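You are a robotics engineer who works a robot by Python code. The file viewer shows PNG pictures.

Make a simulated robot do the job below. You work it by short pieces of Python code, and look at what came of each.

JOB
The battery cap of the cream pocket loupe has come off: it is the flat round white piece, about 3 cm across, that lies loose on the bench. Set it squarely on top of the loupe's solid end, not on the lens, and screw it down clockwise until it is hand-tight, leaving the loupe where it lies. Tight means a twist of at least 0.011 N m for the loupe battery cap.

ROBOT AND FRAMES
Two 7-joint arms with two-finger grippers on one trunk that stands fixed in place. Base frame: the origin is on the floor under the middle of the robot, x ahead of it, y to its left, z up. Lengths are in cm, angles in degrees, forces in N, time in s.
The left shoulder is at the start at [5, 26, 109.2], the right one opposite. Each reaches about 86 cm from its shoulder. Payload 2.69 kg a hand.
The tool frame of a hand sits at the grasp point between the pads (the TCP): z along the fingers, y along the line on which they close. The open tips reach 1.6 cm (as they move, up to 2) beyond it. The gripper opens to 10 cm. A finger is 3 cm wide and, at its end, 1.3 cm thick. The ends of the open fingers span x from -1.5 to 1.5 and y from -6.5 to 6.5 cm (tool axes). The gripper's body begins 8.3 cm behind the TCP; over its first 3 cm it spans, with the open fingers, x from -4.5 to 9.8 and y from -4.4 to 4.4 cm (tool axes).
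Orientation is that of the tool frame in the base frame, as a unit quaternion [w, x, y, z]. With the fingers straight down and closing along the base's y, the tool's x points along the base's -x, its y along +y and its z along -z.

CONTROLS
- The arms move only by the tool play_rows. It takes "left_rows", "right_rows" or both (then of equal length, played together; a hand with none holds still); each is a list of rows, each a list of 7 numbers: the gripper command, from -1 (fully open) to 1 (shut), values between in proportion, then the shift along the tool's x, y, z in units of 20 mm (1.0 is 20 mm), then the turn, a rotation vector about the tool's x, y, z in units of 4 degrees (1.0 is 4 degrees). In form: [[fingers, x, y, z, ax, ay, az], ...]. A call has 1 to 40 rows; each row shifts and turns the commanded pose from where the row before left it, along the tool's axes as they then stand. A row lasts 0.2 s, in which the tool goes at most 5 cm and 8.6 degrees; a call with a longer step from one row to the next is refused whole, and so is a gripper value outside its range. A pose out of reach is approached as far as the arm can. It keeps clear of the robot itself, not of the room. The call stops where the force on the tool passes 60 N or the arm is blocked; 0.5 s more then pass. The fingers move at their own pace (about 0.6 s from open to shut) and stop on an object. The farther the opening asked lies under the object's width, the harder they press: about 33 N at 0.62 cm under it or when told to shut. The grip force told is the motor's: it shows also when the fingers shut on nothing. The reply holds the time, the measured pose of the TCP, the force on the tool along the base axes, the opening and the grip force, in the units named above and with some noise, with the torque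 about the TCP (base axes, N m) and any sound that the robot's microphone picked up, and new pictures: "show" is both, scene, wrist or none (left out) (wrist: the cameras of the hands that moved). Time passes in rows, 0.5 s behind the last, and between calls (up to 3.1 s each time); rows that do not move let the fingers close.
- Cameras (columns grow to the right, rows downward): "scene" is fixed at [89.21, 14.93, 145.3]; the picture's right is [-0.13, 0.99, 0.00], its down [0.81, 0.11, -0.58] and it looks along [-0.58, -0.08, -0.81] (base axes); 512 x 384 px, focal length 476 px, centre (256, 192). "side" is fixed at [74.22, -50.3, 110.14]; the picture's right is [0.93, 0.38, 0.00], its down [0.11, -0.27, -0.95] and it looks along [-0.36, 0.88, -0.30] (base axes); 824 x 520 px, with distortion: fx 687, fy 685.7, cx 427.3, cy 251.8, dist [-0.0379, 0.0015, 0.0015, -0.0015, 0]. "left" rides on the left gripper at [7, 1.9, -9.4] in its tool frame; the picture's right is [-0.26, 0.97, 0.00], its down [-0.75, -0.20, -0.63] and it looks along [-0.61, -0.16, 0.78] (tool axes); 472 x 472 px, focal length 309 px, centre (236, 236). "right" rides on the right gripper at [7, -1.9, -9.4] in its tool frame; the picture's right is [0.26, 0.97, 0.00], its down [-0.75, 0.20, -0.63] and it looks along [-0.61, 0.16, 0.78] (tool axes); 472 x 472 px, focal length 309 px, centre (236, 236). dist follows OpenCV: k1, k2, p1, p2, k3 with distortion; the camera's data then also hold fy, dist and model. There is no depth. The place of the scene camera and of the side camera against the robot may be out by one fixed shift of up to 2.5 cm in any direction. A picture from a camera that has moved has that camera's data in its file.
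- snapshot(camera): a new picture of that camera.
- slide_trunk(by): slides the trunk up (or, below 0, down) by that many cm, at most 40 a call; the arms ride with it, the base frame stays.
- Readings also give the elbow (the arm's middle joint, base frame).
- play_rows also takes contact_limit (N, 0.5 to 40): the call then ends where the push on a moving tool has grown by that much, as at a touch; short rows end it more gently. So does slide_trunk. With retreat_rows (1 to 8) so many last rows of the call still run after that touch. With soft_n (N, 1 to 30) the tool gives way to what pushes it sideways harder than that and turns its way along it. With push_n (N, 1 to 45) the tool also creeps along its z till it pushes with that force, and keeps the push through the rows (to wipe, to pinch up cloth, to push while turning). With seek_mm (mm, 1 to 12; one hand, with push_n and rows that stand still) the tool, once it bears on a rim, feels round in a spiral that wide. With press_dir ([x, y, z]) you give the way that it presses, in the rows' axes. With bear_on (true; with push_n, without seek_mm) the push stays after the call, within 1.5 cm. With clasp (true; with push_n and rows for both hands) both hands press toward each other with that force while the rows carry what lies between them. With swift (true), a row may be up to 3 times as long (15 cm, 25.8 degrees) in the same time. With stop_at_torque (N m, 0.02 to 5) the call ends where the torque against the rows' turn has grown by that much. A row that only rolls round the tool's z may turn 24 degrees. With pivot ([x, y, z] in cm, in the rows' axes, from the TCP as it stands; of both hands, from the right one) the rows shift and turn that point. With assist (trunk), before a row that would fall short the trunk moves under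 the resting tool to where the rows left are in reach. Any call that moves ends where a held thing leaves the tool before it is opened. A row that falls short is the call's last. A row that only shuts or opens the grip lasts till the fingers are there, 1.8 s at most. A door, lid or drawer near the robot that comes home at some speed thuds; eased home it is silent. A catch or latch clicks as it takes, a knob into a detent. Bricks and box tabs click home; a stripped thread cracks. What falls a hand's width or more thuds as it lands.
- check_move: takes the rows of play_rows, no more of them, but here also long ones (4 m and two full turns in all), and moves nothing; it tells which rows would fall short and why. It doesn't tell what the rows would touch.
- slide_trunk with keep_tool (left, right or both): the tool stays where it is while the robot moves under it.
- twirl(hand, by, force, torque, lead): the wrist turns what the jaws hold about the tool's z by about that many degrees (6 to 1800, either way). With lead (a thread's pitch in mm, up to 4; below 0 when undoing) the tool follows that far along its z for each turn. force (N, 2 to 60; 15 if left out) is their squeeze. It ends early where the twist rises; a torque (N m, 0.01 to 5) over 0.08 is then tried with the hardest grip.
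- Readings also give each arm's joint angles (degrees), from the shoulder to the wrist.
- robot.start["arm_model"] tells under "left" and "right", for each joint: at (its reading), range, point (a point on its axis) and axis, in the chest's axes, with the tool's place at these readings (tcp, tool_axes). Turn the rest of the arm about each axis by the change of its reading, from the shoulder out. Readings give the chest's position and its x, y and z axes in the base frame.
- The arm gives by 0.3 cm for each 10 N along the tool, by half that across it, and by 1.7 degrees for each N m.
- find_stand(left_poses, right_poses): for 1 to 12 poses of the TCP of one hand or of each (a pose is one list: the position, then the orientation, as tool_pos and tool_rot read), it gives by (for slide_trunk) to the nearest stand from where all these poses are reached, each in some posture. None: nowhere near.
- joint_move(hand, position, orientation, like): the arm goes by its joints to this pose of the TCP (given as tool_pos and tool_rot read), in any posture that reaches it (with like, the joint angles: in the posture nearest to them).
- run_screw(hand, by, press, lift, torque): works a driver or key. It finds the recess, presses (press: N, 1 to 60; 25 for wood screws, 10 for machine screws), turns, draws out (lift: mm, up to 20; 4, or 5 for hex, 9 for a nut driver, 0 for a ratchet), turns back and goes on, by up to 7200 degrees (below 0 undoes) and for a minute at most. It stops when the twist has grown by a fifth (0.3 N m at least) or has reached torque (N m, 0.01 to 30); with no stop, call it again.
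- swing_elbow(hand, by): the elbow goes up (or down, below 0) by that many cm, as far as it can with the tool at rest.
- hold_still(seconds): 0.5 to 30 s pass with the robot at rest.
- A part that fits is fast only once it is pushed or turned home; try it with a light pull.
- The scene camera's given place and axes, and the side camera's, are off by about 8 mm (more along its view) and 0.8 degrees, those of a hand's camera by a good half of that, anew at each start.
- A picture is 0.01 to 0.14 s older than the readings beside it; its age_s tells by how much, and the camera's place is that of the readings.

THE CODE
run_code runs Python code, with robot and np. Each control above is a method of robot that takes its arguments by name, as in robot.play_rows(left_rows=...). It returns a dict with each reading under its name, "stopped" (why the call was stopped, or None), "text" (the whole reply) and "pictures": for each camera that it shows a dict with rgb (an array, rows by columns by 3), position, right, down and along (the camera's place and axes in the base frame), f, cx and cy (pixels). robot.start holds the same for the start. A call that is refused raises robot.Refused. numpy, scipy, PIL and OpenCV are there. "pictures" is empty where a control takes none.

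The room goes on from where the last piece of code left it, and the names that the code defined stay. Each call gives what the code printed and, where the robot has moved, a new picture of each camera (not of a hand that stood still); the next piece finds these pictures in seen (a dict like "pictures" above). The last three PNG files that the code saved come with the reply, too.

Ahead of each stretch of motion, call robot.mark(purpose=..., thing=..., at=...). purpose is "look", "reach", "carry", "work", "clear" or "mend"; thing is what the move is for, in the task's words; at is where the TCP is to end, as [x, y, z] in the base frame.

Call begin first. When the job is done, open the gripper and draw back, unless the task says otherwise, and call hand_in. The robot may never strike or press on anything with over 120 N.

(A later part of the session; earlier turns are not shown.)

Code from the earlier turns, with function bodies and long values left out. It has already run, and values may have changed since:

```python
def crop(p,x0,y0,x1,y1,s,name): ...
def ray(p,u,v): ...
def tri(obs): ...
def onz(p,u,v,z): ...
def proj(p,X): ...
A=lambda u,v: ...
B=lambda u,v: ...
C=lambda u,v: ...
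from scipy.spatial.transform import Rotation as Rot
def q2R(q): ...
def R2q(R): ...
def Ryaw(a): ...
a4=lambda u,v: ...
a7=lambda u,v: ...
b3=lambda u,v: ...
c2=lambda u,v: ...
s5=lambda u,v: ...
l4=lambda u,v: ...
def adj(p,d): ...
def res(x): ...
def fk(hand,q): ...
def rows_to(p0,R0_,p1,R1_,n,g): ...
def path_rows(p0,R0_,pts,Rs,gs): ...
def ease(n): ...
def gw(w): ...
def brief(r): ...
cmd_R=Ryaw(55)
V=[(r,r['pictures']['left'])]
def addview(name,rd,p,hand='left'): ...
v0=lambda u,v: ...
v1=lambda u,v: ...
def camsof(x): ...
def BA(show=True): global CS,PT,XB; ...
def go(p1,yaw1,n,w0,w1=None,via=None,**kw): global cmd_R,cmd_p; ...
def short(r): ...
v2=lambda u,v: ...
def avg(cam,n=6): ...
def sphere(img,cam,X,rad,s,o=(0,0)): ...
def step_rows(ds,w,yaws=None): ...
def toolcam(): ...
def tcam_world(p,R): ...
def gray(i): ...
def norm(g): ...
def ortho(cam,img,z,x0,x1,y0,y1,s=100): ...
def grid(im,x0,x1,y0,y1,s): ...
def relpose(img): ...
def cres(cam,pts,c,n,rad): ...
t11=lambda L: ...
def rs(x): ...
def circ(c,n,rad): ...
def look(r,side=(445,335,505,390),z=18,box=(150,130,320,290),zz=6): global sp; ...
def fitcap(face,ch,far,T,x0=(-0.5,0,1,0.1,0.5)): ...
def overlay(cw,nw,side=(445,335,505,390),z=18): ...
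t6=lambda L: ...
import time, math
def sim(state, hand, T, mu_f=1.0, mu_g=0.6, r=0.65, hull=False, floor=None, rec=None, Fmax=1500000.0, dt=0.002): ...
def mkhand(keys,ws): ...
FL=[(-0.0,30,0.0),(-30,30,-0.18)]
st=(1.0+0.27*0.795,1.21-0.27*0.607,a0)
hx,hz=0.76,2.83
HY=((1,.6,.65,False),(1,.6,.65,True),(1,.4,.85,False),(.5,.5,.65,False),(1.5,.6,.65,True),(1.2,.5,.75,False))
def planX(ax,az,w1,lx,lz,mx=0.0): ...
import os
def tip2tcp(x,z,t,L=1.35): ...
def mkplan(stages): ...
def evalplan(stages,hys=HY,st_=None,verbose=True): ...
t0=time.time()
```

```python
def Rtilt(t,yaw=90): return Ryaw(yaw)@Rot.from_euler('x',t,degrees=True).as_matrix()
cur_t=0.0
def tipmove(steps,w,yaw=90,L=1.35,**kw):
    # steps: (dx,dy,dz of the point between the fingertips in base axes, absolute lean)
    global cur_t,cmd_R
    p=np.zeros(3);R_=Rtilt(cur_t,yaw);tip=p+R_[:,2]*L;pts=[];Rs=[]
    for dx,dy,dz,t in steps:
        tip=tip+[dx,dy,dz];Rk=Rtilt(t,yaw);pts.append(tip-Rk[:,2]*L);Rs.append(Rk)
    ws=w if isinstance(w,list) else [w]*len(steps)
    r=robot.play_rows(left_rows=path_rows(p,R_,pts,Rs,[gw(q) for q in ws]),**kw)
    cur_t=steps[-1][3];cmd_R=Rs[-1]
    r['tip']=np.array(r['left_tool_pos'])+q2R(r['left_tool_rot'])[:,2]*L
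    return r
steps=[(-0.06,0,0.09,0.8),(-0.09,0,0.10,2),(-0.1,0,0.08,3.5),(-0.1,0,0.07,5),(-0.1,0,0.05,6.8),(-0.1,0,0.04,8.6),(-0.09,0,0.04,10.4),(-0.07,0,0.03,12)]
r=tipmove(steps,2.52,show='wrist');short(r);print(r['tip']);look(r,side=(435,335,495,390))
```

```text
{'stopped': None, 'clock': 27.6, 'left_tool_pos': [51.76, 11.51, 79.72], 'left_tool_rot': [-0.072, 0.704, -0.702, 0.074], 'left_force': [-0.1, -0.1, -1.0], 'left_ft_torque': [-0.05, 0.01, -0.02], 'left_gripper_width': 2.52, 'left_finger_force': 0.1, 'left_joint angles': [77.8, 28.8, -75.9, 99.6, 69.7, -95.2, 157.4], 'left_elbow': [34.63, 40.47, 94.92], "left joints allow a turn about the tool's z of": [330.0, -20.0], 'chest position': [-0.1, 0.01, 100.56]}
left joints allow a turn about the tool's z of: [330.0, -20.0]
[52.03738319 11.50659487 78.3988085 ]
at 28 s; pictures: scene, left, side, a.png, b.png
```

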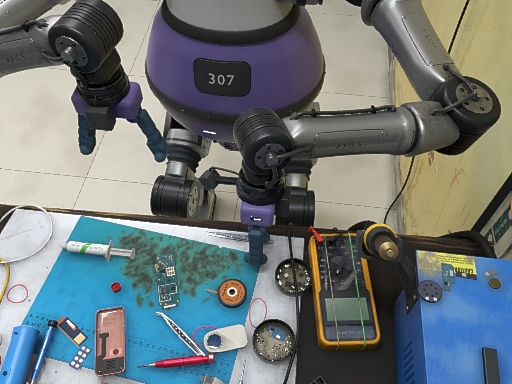

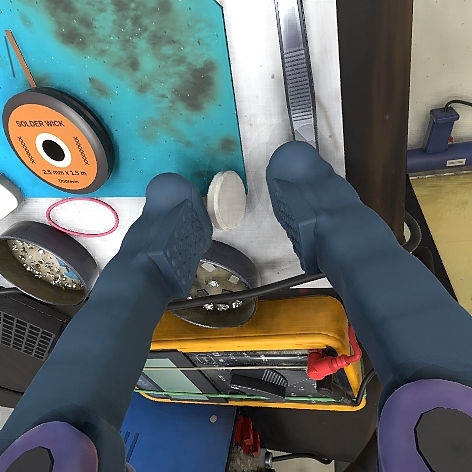

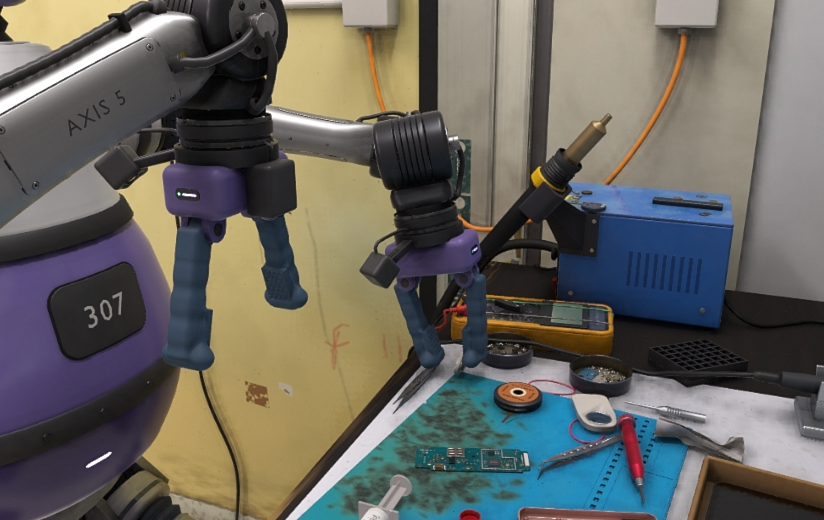

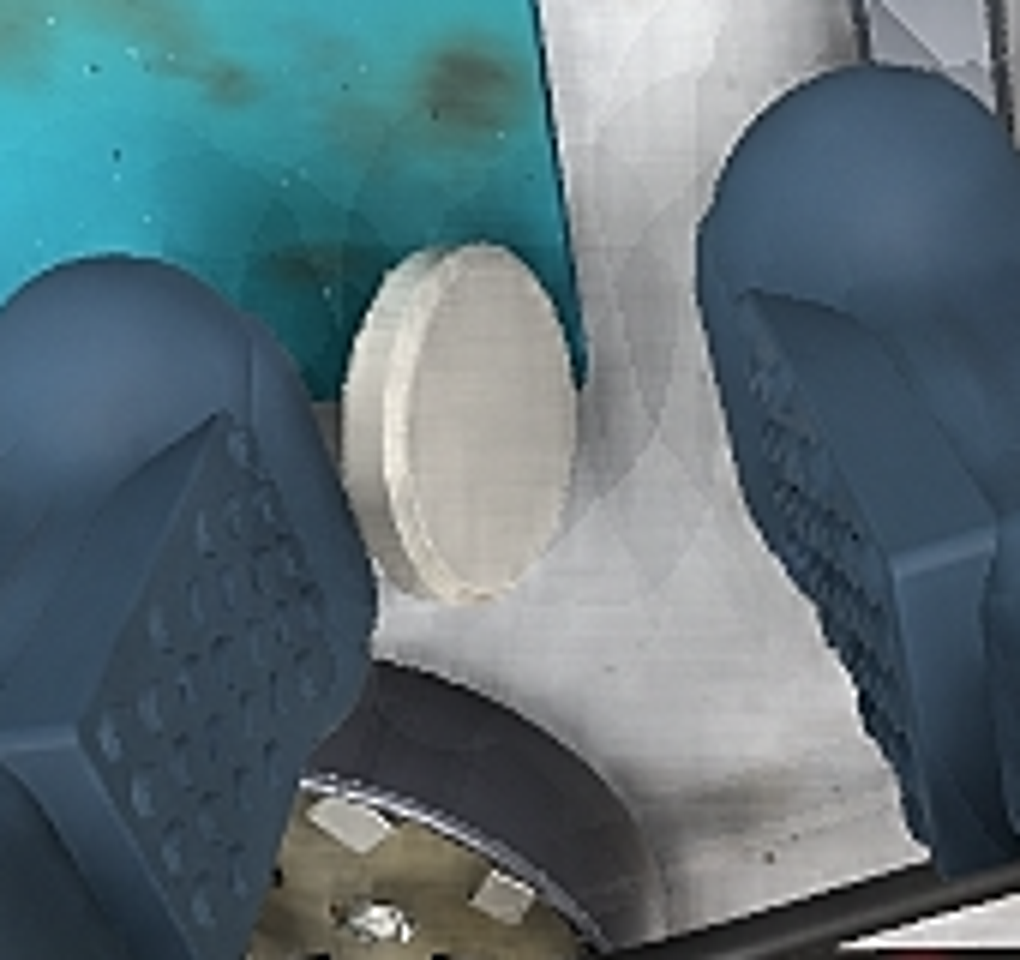

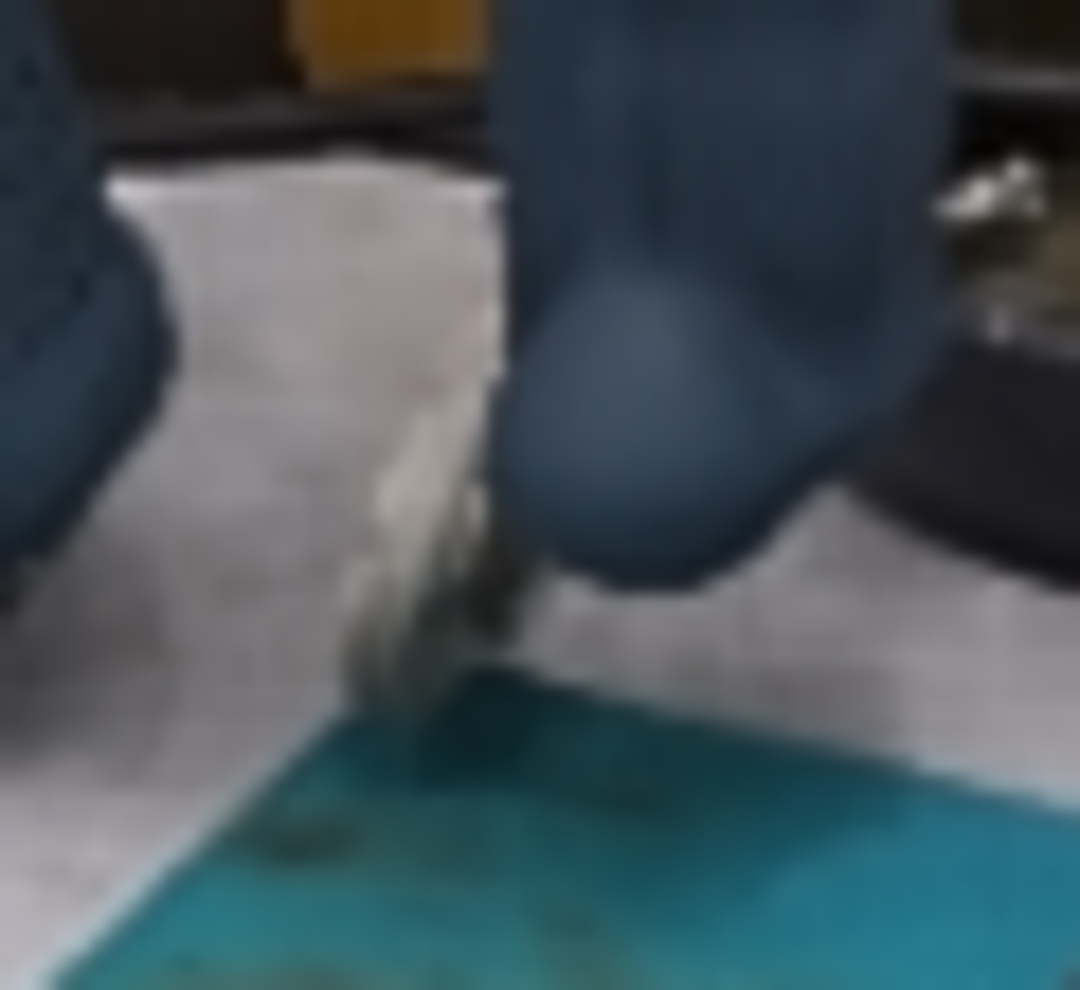

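```python
c,n=fitcap([(408,430),(412,350),(432,290),(470,252),(510,258),(548,305),(572,370),(576,440),(562,520),(530,575),(490,595),(445,565),(418,500)],
 [(385,420),(392,340),(420,275),(398,510),(430,580)],[(342,425),(352,345),(385,275),(355,505),(390,575)],t6,x0=(-0.5,0,1.8,0,1.8))
ptn=np.array([51.76,11.52,79.76]);Rn=q2R(V[-1][0]['left_tool_rot'])
cw=ptn+Rn@c;nw=Rn@n;print(cw,nw,np.degrees(np.arccos(nw[2])));overlay(cw,nw,side=(435,335,495,390))
cam=tcam_world(ptn,Rn);print('corner',onz(cam,150+588/6,130+368/6,76.55),'spot',onz(cam,150+470/6,130+82/6,76.58),PT['spot2'])
```

```text
[-0.33 -0.29  1.94] [ 0.04  0.92 -0.39] tilt 66.9 0.04
[52.44109512 11.84301069 77.92239421] [-0.97968897 -0.0442699   0.19557529] 78.72166766718895
0 low [52.21 11.83 76.77] high [52.67 11.79 79.08]
0.41 low [52.6  11.85 76.62] high [53.09 11.81 79.07]
0.8 low [53.11 11.87 77.2 ] high [53.34 11.85 78.33]
corner [52.15285065 12.29906601 76.55      ] spot [52.42635333  9.94643426 76.58      ] [52.27610179  9.82878062 76.59748379]
at 28 s; pictures: b.png
```

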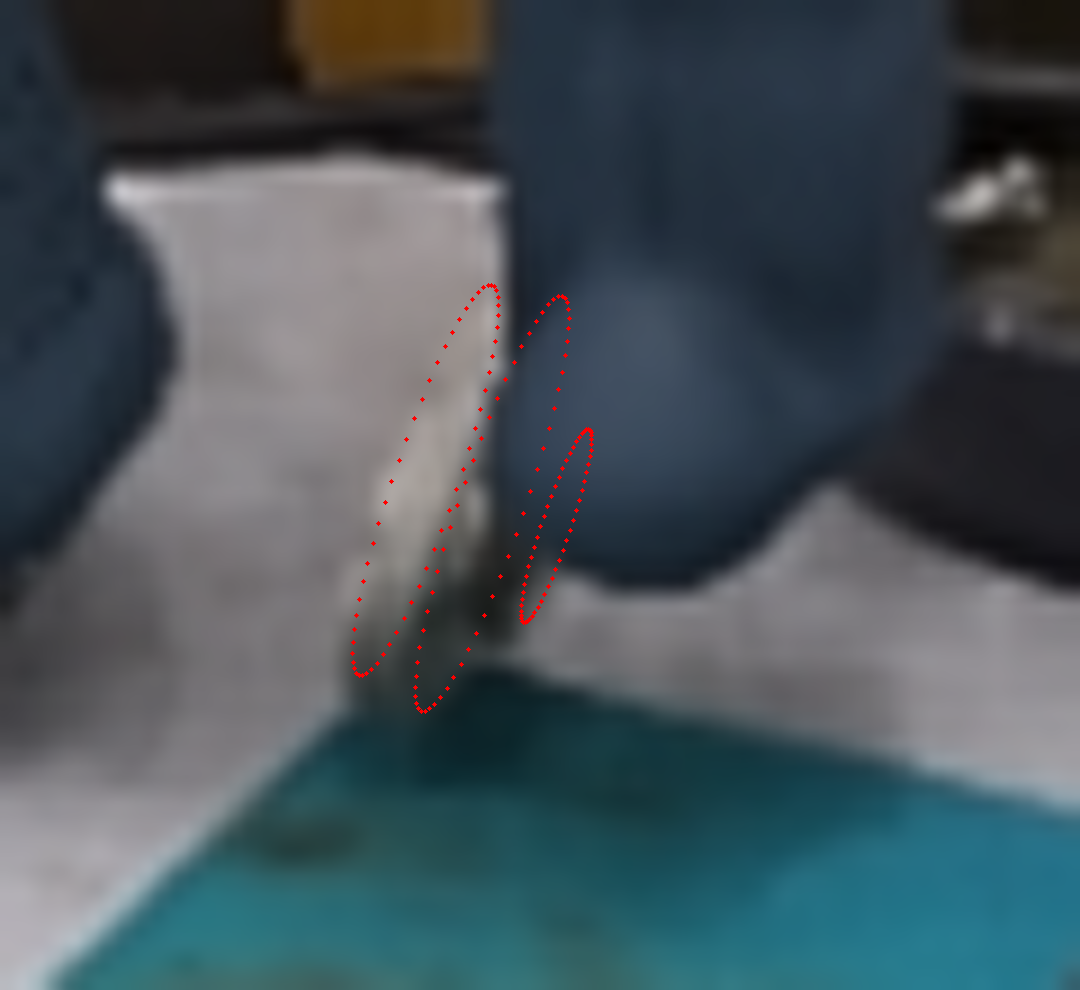

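```python
def mkplan2(start,w0,stages):
    k0=tip2tcp(*start);ks=[(0,)+k0,(.1,)+k0];ws=[(0,w0)];t=.1;marks=[]
    for x,z,tl,w in stages:
        t+=.3;ks.append((t,)+tip2tcp(x,z,tl))
        if w is not None:
            ws.append((t+.02,w));t+=.3;ks.append((t,)+tip2tcp(x,z,tl))
        marks.append(t)
    return ks,ws,marks
def evalplan2(start,w0,stages,st_,hys=HY,fl=FL):
    ks,ws,marks=mkplan2(start,w0,stages)
    for hyp in hys:
        rec=[];o=sim(st_,mkhand(ks,ws),marks[-1]+.06,*hyp,fl,rec);tr=[]
        for mk in marks:
            q=min(rec,key=lambda q:abs(q[0]-mk));tr.append((round(q[1],2),round(q[2],2),round(math.degrees(q[3])-180)))
        print(hyp,tr,o['W'],o['F'])
st2=(0.38+0.265,1.24,math.radians(258))
for stg in ([(0.04,1.87,12,1.4),(-0.15,1.87,12,None),(0.05,1.2,12,0.55)],
            [(0.04,1.87,12,1.6),(-0.15,1.87,12,None),(0.05,1.2,12,0.55)],
            [(0.04,1.87,12,1.4),(0.05,1.25,14,0.55)],
            [(0.04,1.87,12,1.25),(0.05,1.25,14,0.55)]):
    print(stg);evalplan2((0.04,1.87,12),2.52,stg,st2)
```

```text
[(0.04, 1.87, 12, 1.4), (-0.15, 1.87, 12, None), (0.05, 1.2, 12, 0.55)]
(1, 0.6, 0.65, False) [(0.38, 1.24, 83), (0.21, 1.24, 84), (-0.16, 0.9, 77)] 0.59 4.7
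(1, 0.6, 0.65, True) [(-0.11, 1.22, 112), (-0.19, 1.19, 116), (-0.1, 1.31, 106)] 0.61 5.4
(1, 0.4, 0.85, False) [(0.44, 1.25, 88), (0.29, 1.24, 91), (-0.02, 1.16, 109)] 0.61 6.1
(0.5, 0.5, 0.65, False) [(0.38, 1.24, 83), (0.21, 1.24, 84), (-0.1, 1.21, 103)] 0.61 5.5
(1.5, 0.6, 0.65, True) [(-0.29, 1.13, 99), (-0.4, 1.1, 104), (-0.03, 1.03, 109)] 0.61 5.6
(1.2, 0.5, 0.75, False) [(0.41, 1.25, 86), (0.25, 1.24, 87), (-0.05, 1.09, 108)] 0.61 6.0
[(0.04, 1.87, 12, 1.6), (-0.15, 1.87, 12, None), (0.05, 1.2, 12, 0.55)]
(1, 0.6, 0.65, False) [(0.48, 1.25, 83), (0.31, 1.23, 85), (-0.16, 0.9, 77)] 0.6 4.7
(1, 0.6, 0.65, True) [(-0.15, 1.21, 115), (-0.24, 1.18, 119), (-0.11, 1.31, 106)] 0.61 5.5
(1, 0.4, 0.85, False) [(0.49, 1.25, 85), (0.38, 1.25, 90), (-0.18, 0.96, 79)] 0.58 4.1
(0.5, 0.5, 0.65, False) [(0.48, 1.25, 83), (0.31, 1.23, 85), (-0.06, 1.19, 108)] 0.61 5.7
(1.5, 0.6, 0.65, True) [(0.28, 1.18, 73), (0.15, 1.17, 77), (-0.28, 0.54, 70)] 0.56 2.6
(1.2, 0.5, 0.75, False) [(0.5, 1.25, 85), (0.35, 1.24, 88), (-0.18, 0.88, 75)] 0.58 3.8
[(0.04, 1.87, 12, 1.4), (0.05, 1.25, 14, 0.55)]
(1, 0.6, 0.65, False) [(0.38, 1.24, 83), (-0.02, 1.13, 111)] 0.61 5.6
(1, 0.6, 0.65, True) [(-0.11, 1.22, 112), (-0.09, 1.28, 108)] 0.61 5.4
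(1, 0.4, 0.85, False) [(0.44, 1.25, 88), (-0.17, 0.95, 78)] 0.57 3.4
(0.5, 0.5, 0.65, False) [(0.38, 1.24, 83), (-0.06, 1.21, 109)] 0.61 5.5
(1.5, 0.6, 0.65, True) [(-0.29, 1.13, 99), (-0.04, 1.05, 105)] 0.61 5.2
(1.2, 0.5, 0.75, False) [(0.42, 1.25, 86), (0.04, 0.61, 94)] 0.55 0.4
[(0.04, 1.87, 12, 1.25), (0.05, 1.25, 14, 0.55)]
(1, 0.6, 0.65, False) [(0.31, 1.24, 84), (-0.15, 0.92, 78)] 0.59 4.3
(1, 0.6, 0.65, True) [(0.26, 1.25, 90), (-0.07, 1.23, 107)] 0.61 5.3
(1, 0.4, 0.85, False) [(0.38, 1.25, 90), (-0.16, 0.91, 78)] 0.56 2.9
(0.5, 0.5, 0.65, False) [(0.31, 1.24, 84), (-0.16, 1.14, 95)] 0.63 6.6
(1.5, 0.6, 0.65, True) [(0.16, 1.17, 77), (-0.28, 0.63, 70)] 0.57 3.2
(1.2, 0.5, 0.75, False) [(0.34, 1.24, 86), (0.05, 1.09, 118)] 0.6 9.7
at 28 s; pictures: none, as the robot has not moved
```

```python
for stg in ([(-0.05,2.1,14,1.5),(-0.3,2.2,16,None),(-0.1,1.25,16,0.55)],
            [(-0.1,2.1,16,1.6),(-0.4,2.2,20,None),(-0.2,1.25,20,0.55)],
            [(0.04,1.87,12,1.7),(-0.35,2.2,18,None),(-0.15,1.25,18,0.55)],
            [(0.04,1.87,12,1.5),(-0.3,2.2,18,None),(-0.15,1.25,18,0.55)]):
    print(stg);evalplan2((0.04,1.87,12),2.52,stg,st2)
```

```text
[(-0.05, 2.1, 14, 1.5), (-0.3, 2.2, 16, None), (-0.1, 1.25, 16, 0.55)]
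(1, 0.6, 0.65, False) [(-0.18, 1.22, 112), (-0.29, 1.19, 117), (-0.24, 1.27, 110)] 0.61 5.4
(1, 0.6, 0.65, True) [(-0.18, 1.22, 112), (-0.29, 1.19, 117), (-0.24, 1.27, 110)] 0.61 5.4
(1, 0.4, 0.85, False) [(0.51, 1.15, 79), (0.34, 1.22, 87), (-0.06, 0.61, 98)] 0.55 0.0
(0.5, 0.5, 0.65, False) [(0.1, 1.26, 103), (-0.25, 1.18, 119), (-0.24, 1.28, 110)] 0.61 5.4
(1.5, 0.6, 0.65, True) [(0.47, 1.16, 82), (0.3, 1.23, 89), (-0.14, -0.31, 161)] 0.55 0.0
(1.2, 0.5, 0.75, False) [(0.49, 1.16, 81), (0.32, 1.23, 88), (-0.04, 0.6, 103)] 0.55 1.8
[(-0.1, 2.1, 16, 1.6), (-0.4, 2.2, 20, None), (-0.2, 1.25, 20, 0.55)]
(1, 0.6, 0.65, False) [(0.47, 1.17, 81), (-0.26, 1.21, 115), (-0.33, 1.25, 114)] 0.61 5.4
(1, 0.6, 0.65, True) [(0.47, 1.17, 81), (-0.38, 1.17, 120), (-0.33, 1.25, 114)] 0.61 5.4
(1, 0.4, 0.85, False) [(0.51, 1.16, 79), (0.27, 1.25, 88), (-0.71, 0.55, 50)] 0.56 3.6
(0.5, 0.5, 0.65, False) [(-0.19, 1.2, 116), (-0.32, 1.14, 123), (-0.33, 1.24, 115)] 0.61 5.4
(1.5, 0.6, 0.65, True) [(0.47, 1.17, 81), (0.26, 1.25, 90), (-0.62, 0.24, 27)] 0.55 0.0
(1.2, 0.5, 0.75, False) [(0.49, 1.16, 80), (0.26, 1.25, 90), (-0.72, 0.54, 53)] 0.57 4.0
[(0.04, 1.87, 12, 1.7), (-0.35, 2.2, 18, None), (-0.15, 1.25, 18, 0.55)]
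(1, 0.6, 0.65, False) [(0.52, 1.25, 84), (0.36, 1.25, 91), (-0.09, 0.6, 104)] 0.56 2.4
(1, 0.6, 0.65, True) [(-0.18, 1.2, 116), (-0.32, 1.14, 123), (-0.28, 1.26, 112)] 0.61 5.3
(1, 0.4, 0.85, False) [(0.52, 1.25, 84), (0.39, 1.25, 90), (-0.07, 0.6, 101)] 0.55 0.0
(0.5, 0.5, 0.65, False) [(0.52, 1.25, 84), (0.36, 1.25, 91), (-0.22, 1.17, 115)] 0.61 5.6
(1.5, 0.6, 0.65, True) [(0.32, 1.2, 73), (0.17, 1.24, 79), (-0.68, 0.33, 18)] 0.55 0.0
(1.2, 0.5, 0.75, False) [(0.52, 1.25, 84), (0.38, 1.25, 90), (-0.05, 0.59, 105)] 0.55 1.6
[(0.04, 1.87, 12, 1.5), (-0.3, 2.2, 18, None), (-0.15, 1.25, 18, 0.55)]
(1, 0.6, 0.65, False) [(0.43, 1.25, 83), (0.28, 1.25, 90), (-0.09, 0.6, 105)] 0.56 2.4
(1, 0.6, 0.65, True) [(-0.13, 1.21, 114), (-0.24, 1.18, 119), (-0.29, 1.27, 112)] 0.61 5.4
(1, 0.4, 0.85, False) [(0.46, 1.25, 86), (0.36, 1.25, 91), (0.01, 0.58, 107)] 0.55 0.8
(0.5, 0.5, 0.65, False) [(0.43, 1.25, 83), (0.28, 1.25, 90), (-0.22, 1.17, 115)] 0.6 5.6
(1.5, 0.6, 0.65, True) [(0.24, 1.17, 74), (0.15, 1.18, 78), (-0.71, 0.45, 28)] 0.55 -1.0
(1.2, 0.5, 0.75, False) [(0.02, 1.25, 107), (-0.25, 1.18, 119), (-0.28, 1.26, 113)] 0.61 5.4
at 28 s; pictures: none, as the robot has not moved
```

```python
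steps=[(-0.04,0,0.08,13),(-0.04,0,0.05,14),(0,0,0,14),(0,0,0,14)]
r=tipmove(steps,[2.52,2.52,1.45,1.45],show='wrist');short(r);print(r['tip']);look(r,side=(430,335,490,390))
```

```text
{'stopped': None, 'clock': 29.0, 'left_tool_pos': [51.61, 11.48, 79.82], 'left_tool_rot': [-0.085, 0.703, -0.701, 0.087], 'left_force': [0.1, 1.2, -0.2], 'left_mean force': [0.37, 0.11, -0.51], 'left_ft_torque': [0.02, -0.03, 0.01], 'left_gripper_width': 1.47, 'left_finger_force': 0.0, 'left_joint angles': [77.7, 29.5, -76.0, 101.6, 67.9, -94.6, 158.5], 'left_elbow': [34.08, 40.85, 94.66], "left joints allow a turn about the tool's z of": [330.0, -20.0], 'chest position': [-0.1, 0.01, 100.56]}
left joints allow a turn about the tool's z of: [330.0, -20.0]
[51.93588254 11.47667494 78.50992767]
at 29 s; pictures: scene, left, side, a.png, b.png
```

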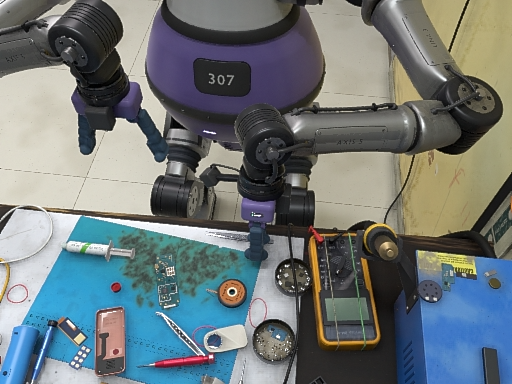

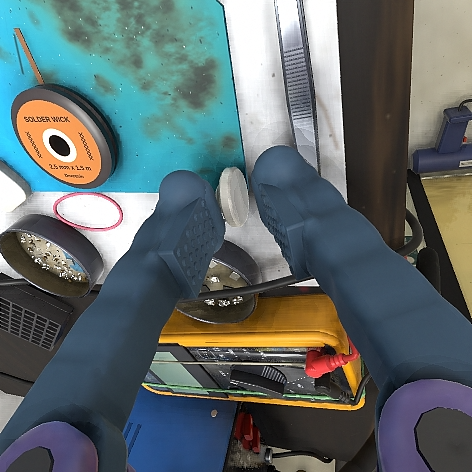

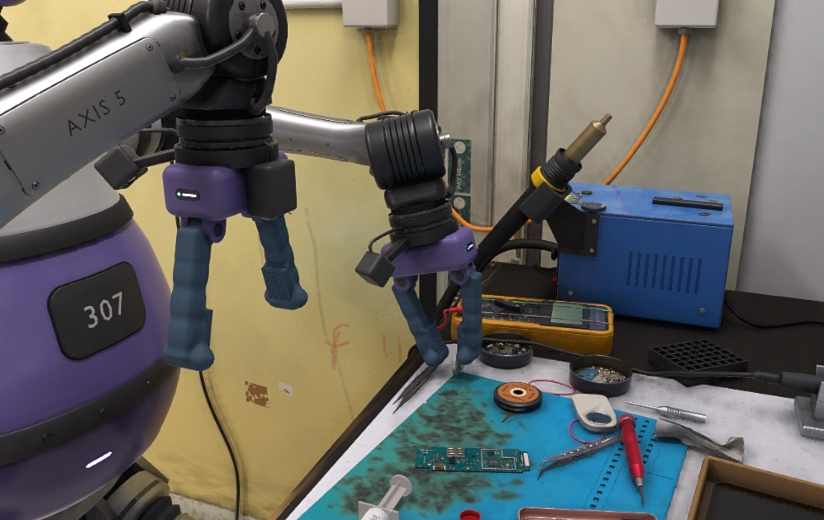

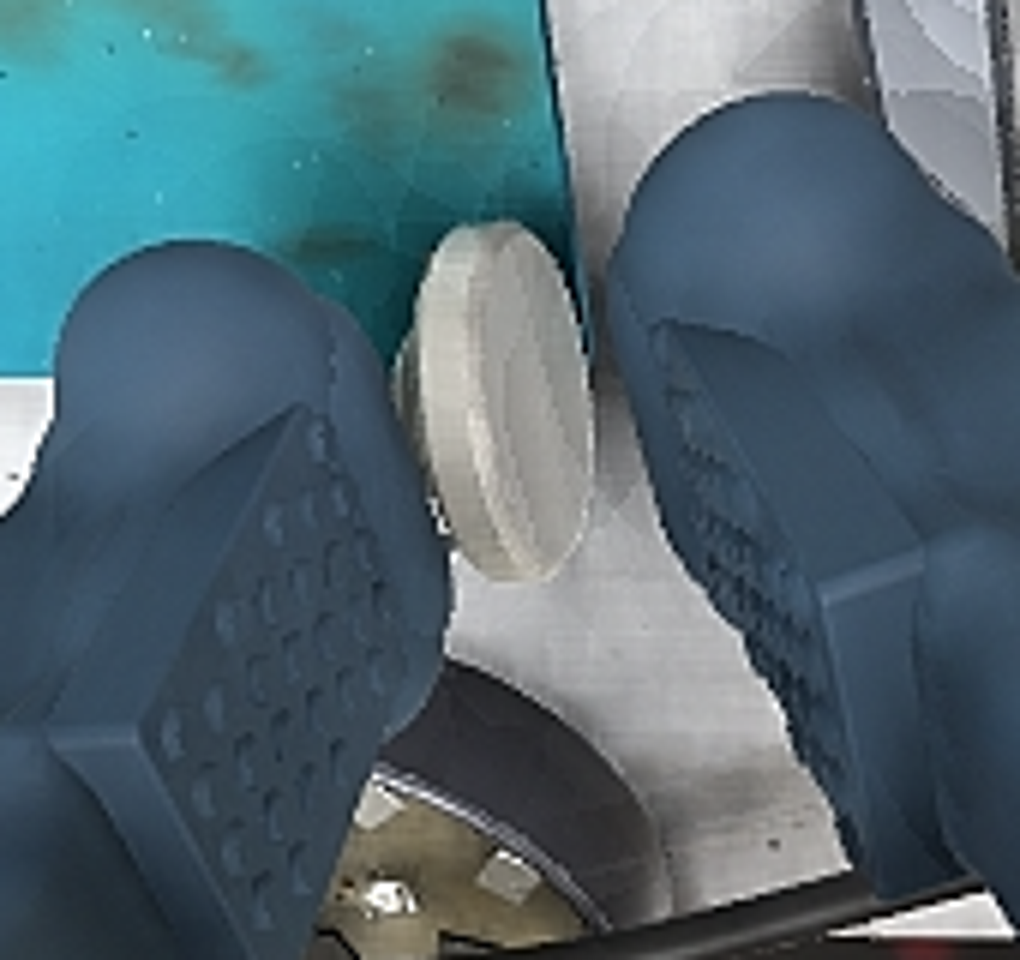

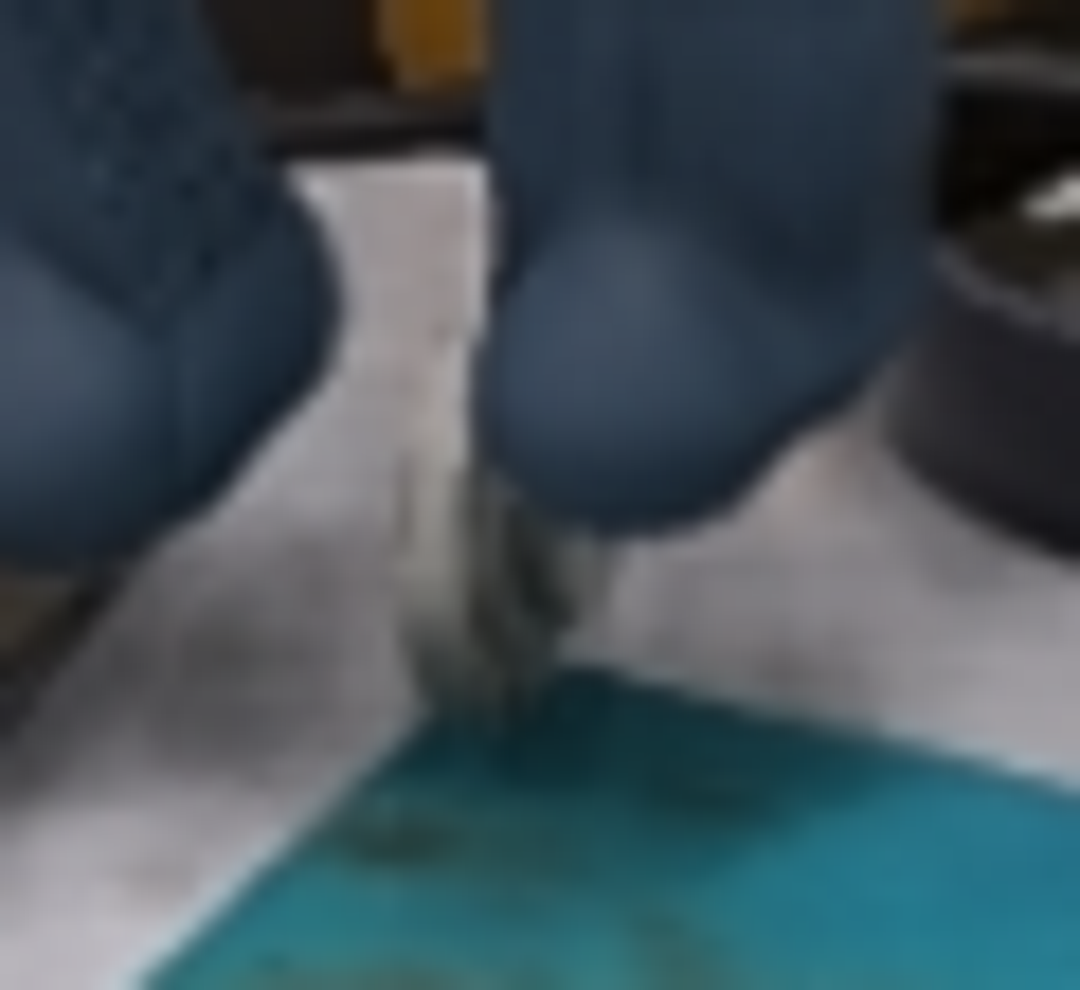

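```python
lp=avg('left',4);crop(lp,205,155,275,235,13,'a.png')
c,n=fitcap([(488,380),(485,300),(495,245),(520,225),(555,275),(583,350),(595,430),(588,520),(560,572),(535,540),(505,465)],
 [(468,380),(465,290),(475,235),(485,470),(520,565)],[(422,385),(418,300),(435,245),(440,480),(470,555)],t6,x0=(-0.3,0,1.9,0,3.5))
ptn=np.array([51.61,11.5,79.86]);Rn=q2R(V[-1][0]['left_tool_rot'])
cw=ptn+Rn@c;nw=Rn@n;print(cw,nw,np.degrees(np.arccos(nw[2])));overlay(cw,nw,side=(430,335,490,390))
```

```text
[-0.21  0.08  1.95] [ 0.03  0.98 -0.17] tilt 80.2 0.08
[52.0069831  11.70731015 77.94749517] [-0.99673095 -0.03482547 -0.07290137] 94.18064955780028
0 low [52.09 11.7  76.77] high [51.92 11.66 79.12]
0.41 low [52.51 11.71 76.73] high [52.33 11.67 79.22]
0.8 low [52.85 11.73 77.43] high [52.76 11.71 78.58]
at 29 s; pictures: a.png, b.png
```

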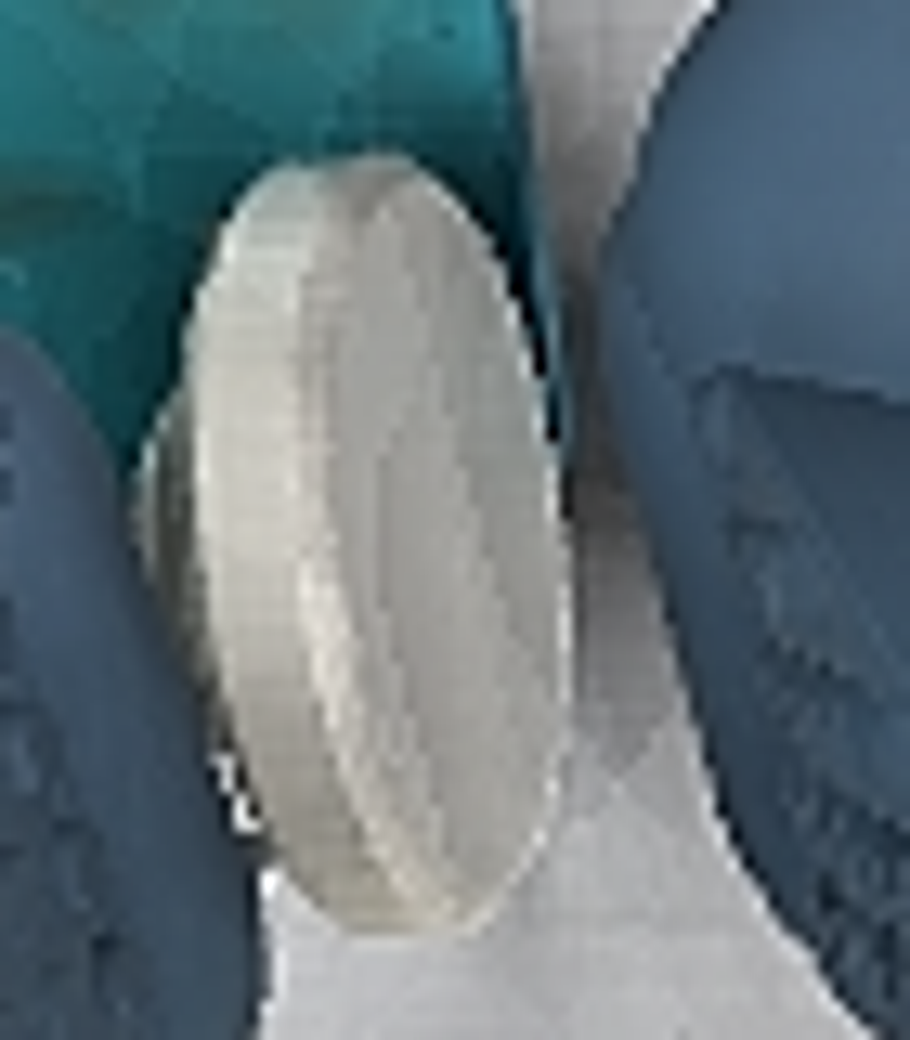

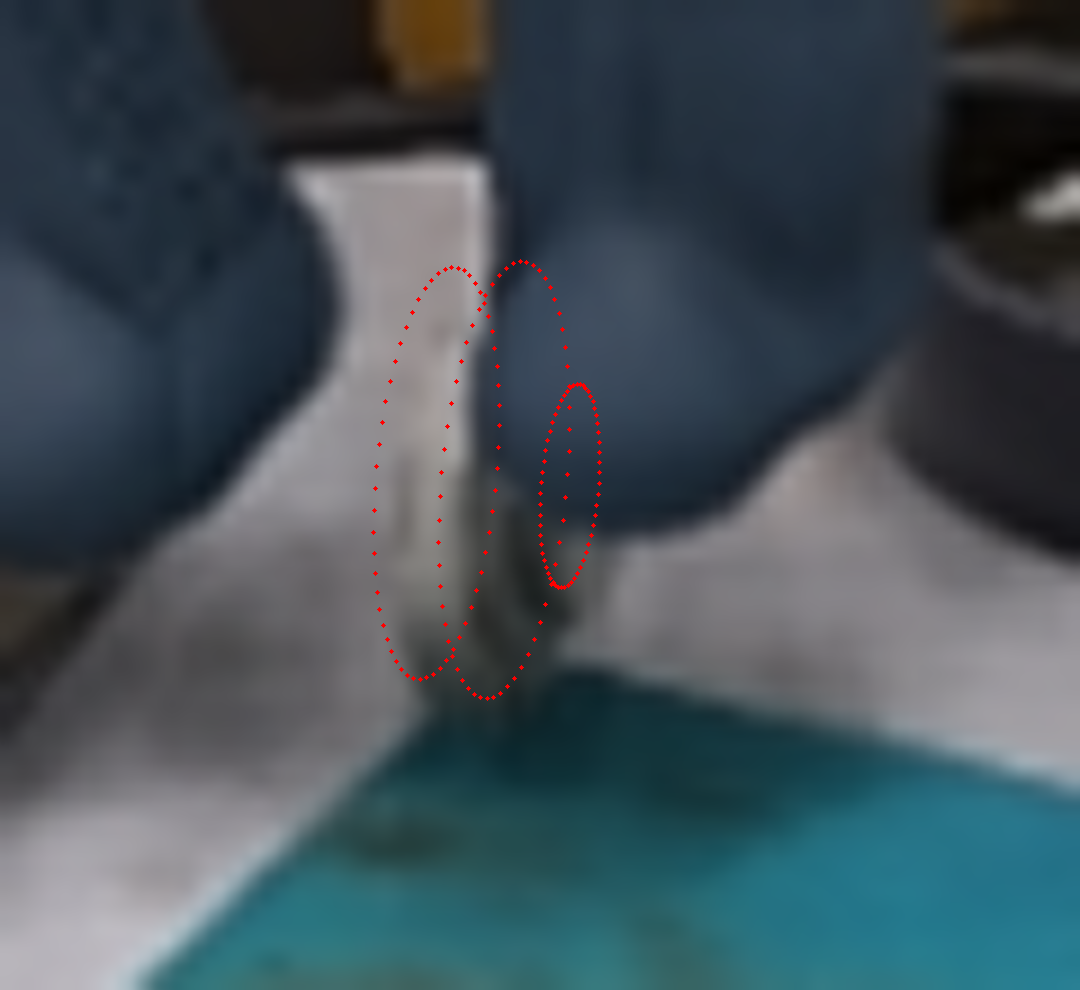

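```python
steps=[(0.12,0.03,0.02,14),(0.18,0.06,0,14),(0.18,0.06,-0.05,14),(0.12,0.03,-0.08,14)]
r=tipmove(steps,1.45,show='wrist');short(r);print(r['tip']);look(r,side=(430,335,490,390))
```

```text
{'stopped': None, 'clock': 30.1, 'left_tool_pos': [52.22, 11.71, 79.85], 'left_tool_rot': [-0.084, 0.703, -0.701, 0.086], 'left_force': [0.7, -0.4, -0.6], 'left_ft_torque': [0.0, -0.02, 0.01], 'left_gripper_width': 1.47, 'left_finger_force': 0.0, 'left_joint angles': [78.7, 29.5, -77.1, 100.3, 68.7, -93.5, 157.8], 'left_elbow': [34.43, 40.55, 95.22], "left joints allow a turn about the tool's z of": [330.0, -30.0], 'chest position': [-0.02, -0.04, 100.39]}
left joints allow a turn about the tool's z of: [330.0, -30.0]
[52.54220342 11.70666841 78.53901798]
at 30 s; pictures: scene, left, side, a.png, b.png
```

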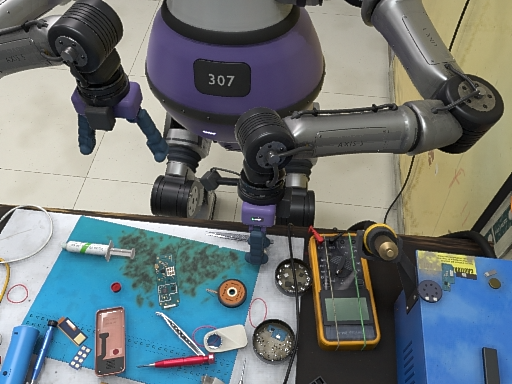

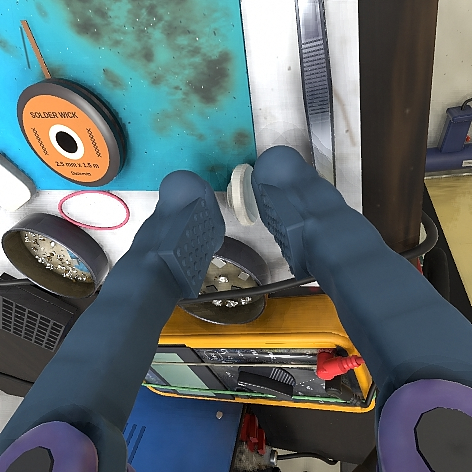

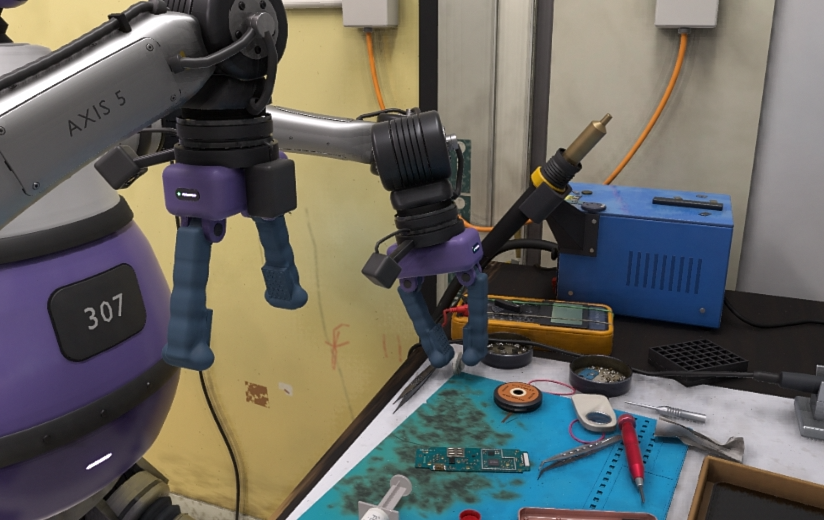

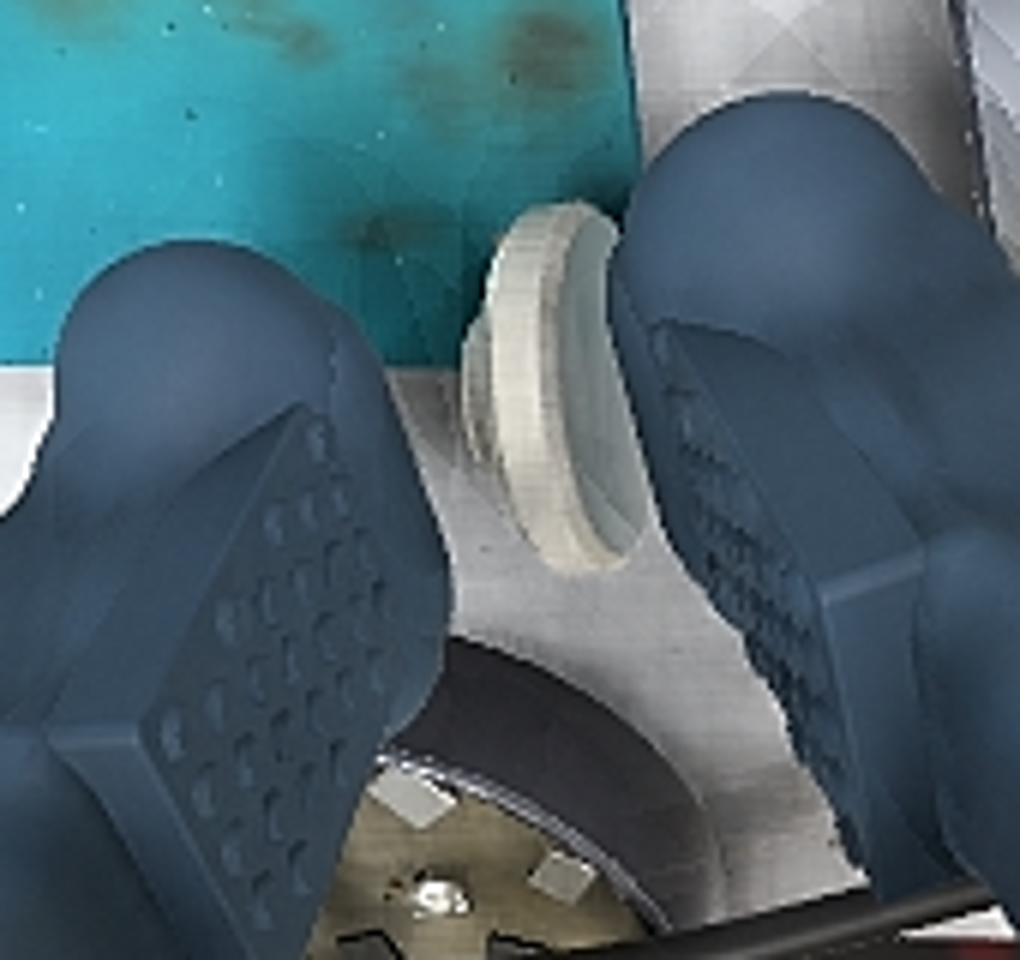

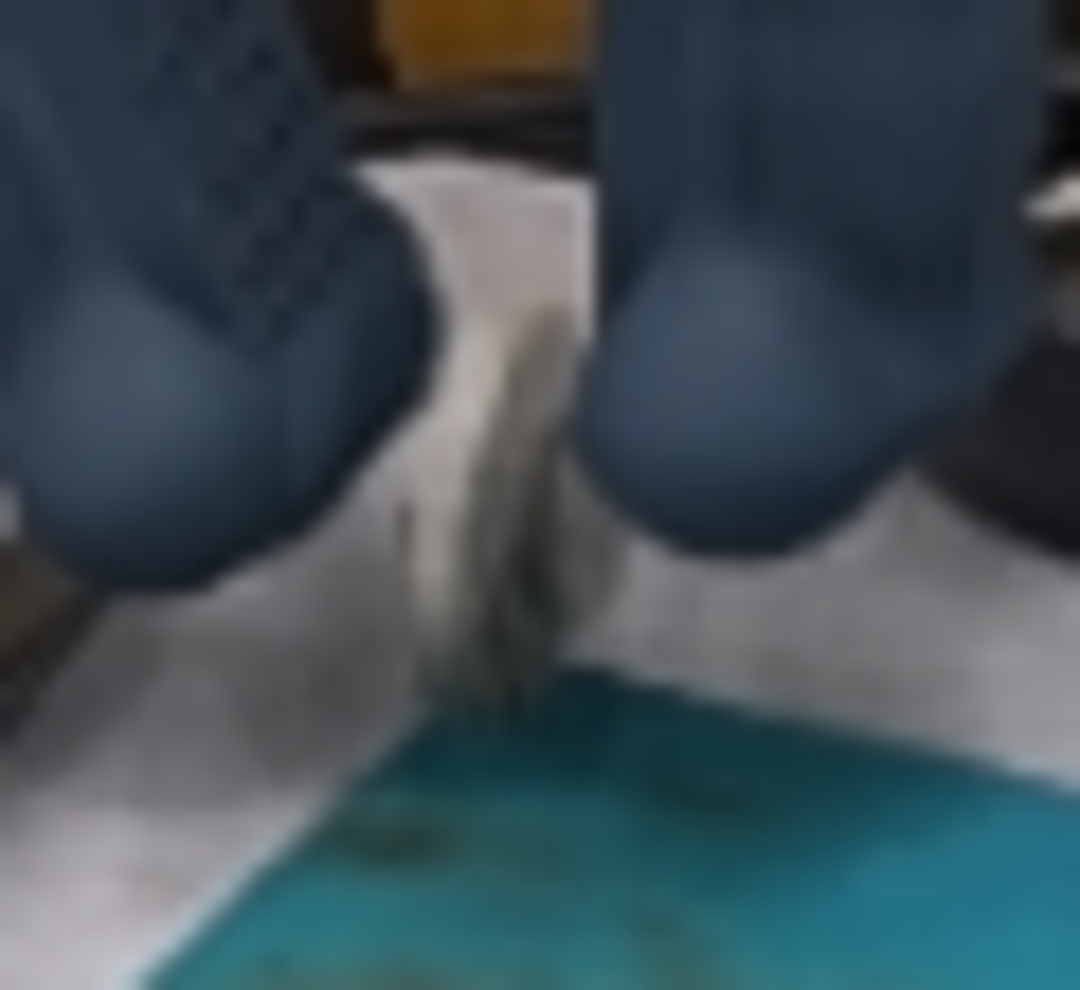

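```python
robot.mark(purpose='mend',thing='loupe battery cap',at=[52.3,11.75,79.2])
steps=[(0.03,0.02,-0.15,13.5),(0.02,0.02,-0.2,13),(0,0,-0.17,12.5),(0,0,-0.08,12),(0,0,0,12),(0,0,0,12),(0,0,0,12),(0,0,0,12)]
r=tipmove(steps,[1.45]*6+[0.56]*2,show='wrist');short(r);print(r['tip']);look(r,side=(430,335,490,390))
```

```text
{'stopped': None, 'clock': 32.0, 'left_tool_pos': [52.36, 11.75, 79.01], 'left_tool_rot': [-0.074, 0.703, -0.703, 0.076], 'left_force': [0.7, -0.5, 0.5], 'left_mean force': [-0.04, 0.16, 0.15], 'left_ft_torque': [0.03, 0.0, 0.0], 'left_gripper_width': 0.89, 'left_finger_force': 10.6, 'left_joint angles': [78.2, 29.1, -77.2, 98.7, 69.6, -93.6, 156.7], 'left_elbow': [34.06, 40.29, 94.78], "left joints allow a turn about the tool's z of": [330.0, -30.0], 'chest position': [-0.03, -0.04, 100.39]}
left joints allow a turn about the tool's z of: [330.0, -30.0]
[52.64480899 11.74620255 77.69039043]
at 32 s; pictures: scene, left, side, a.png, b.png
```

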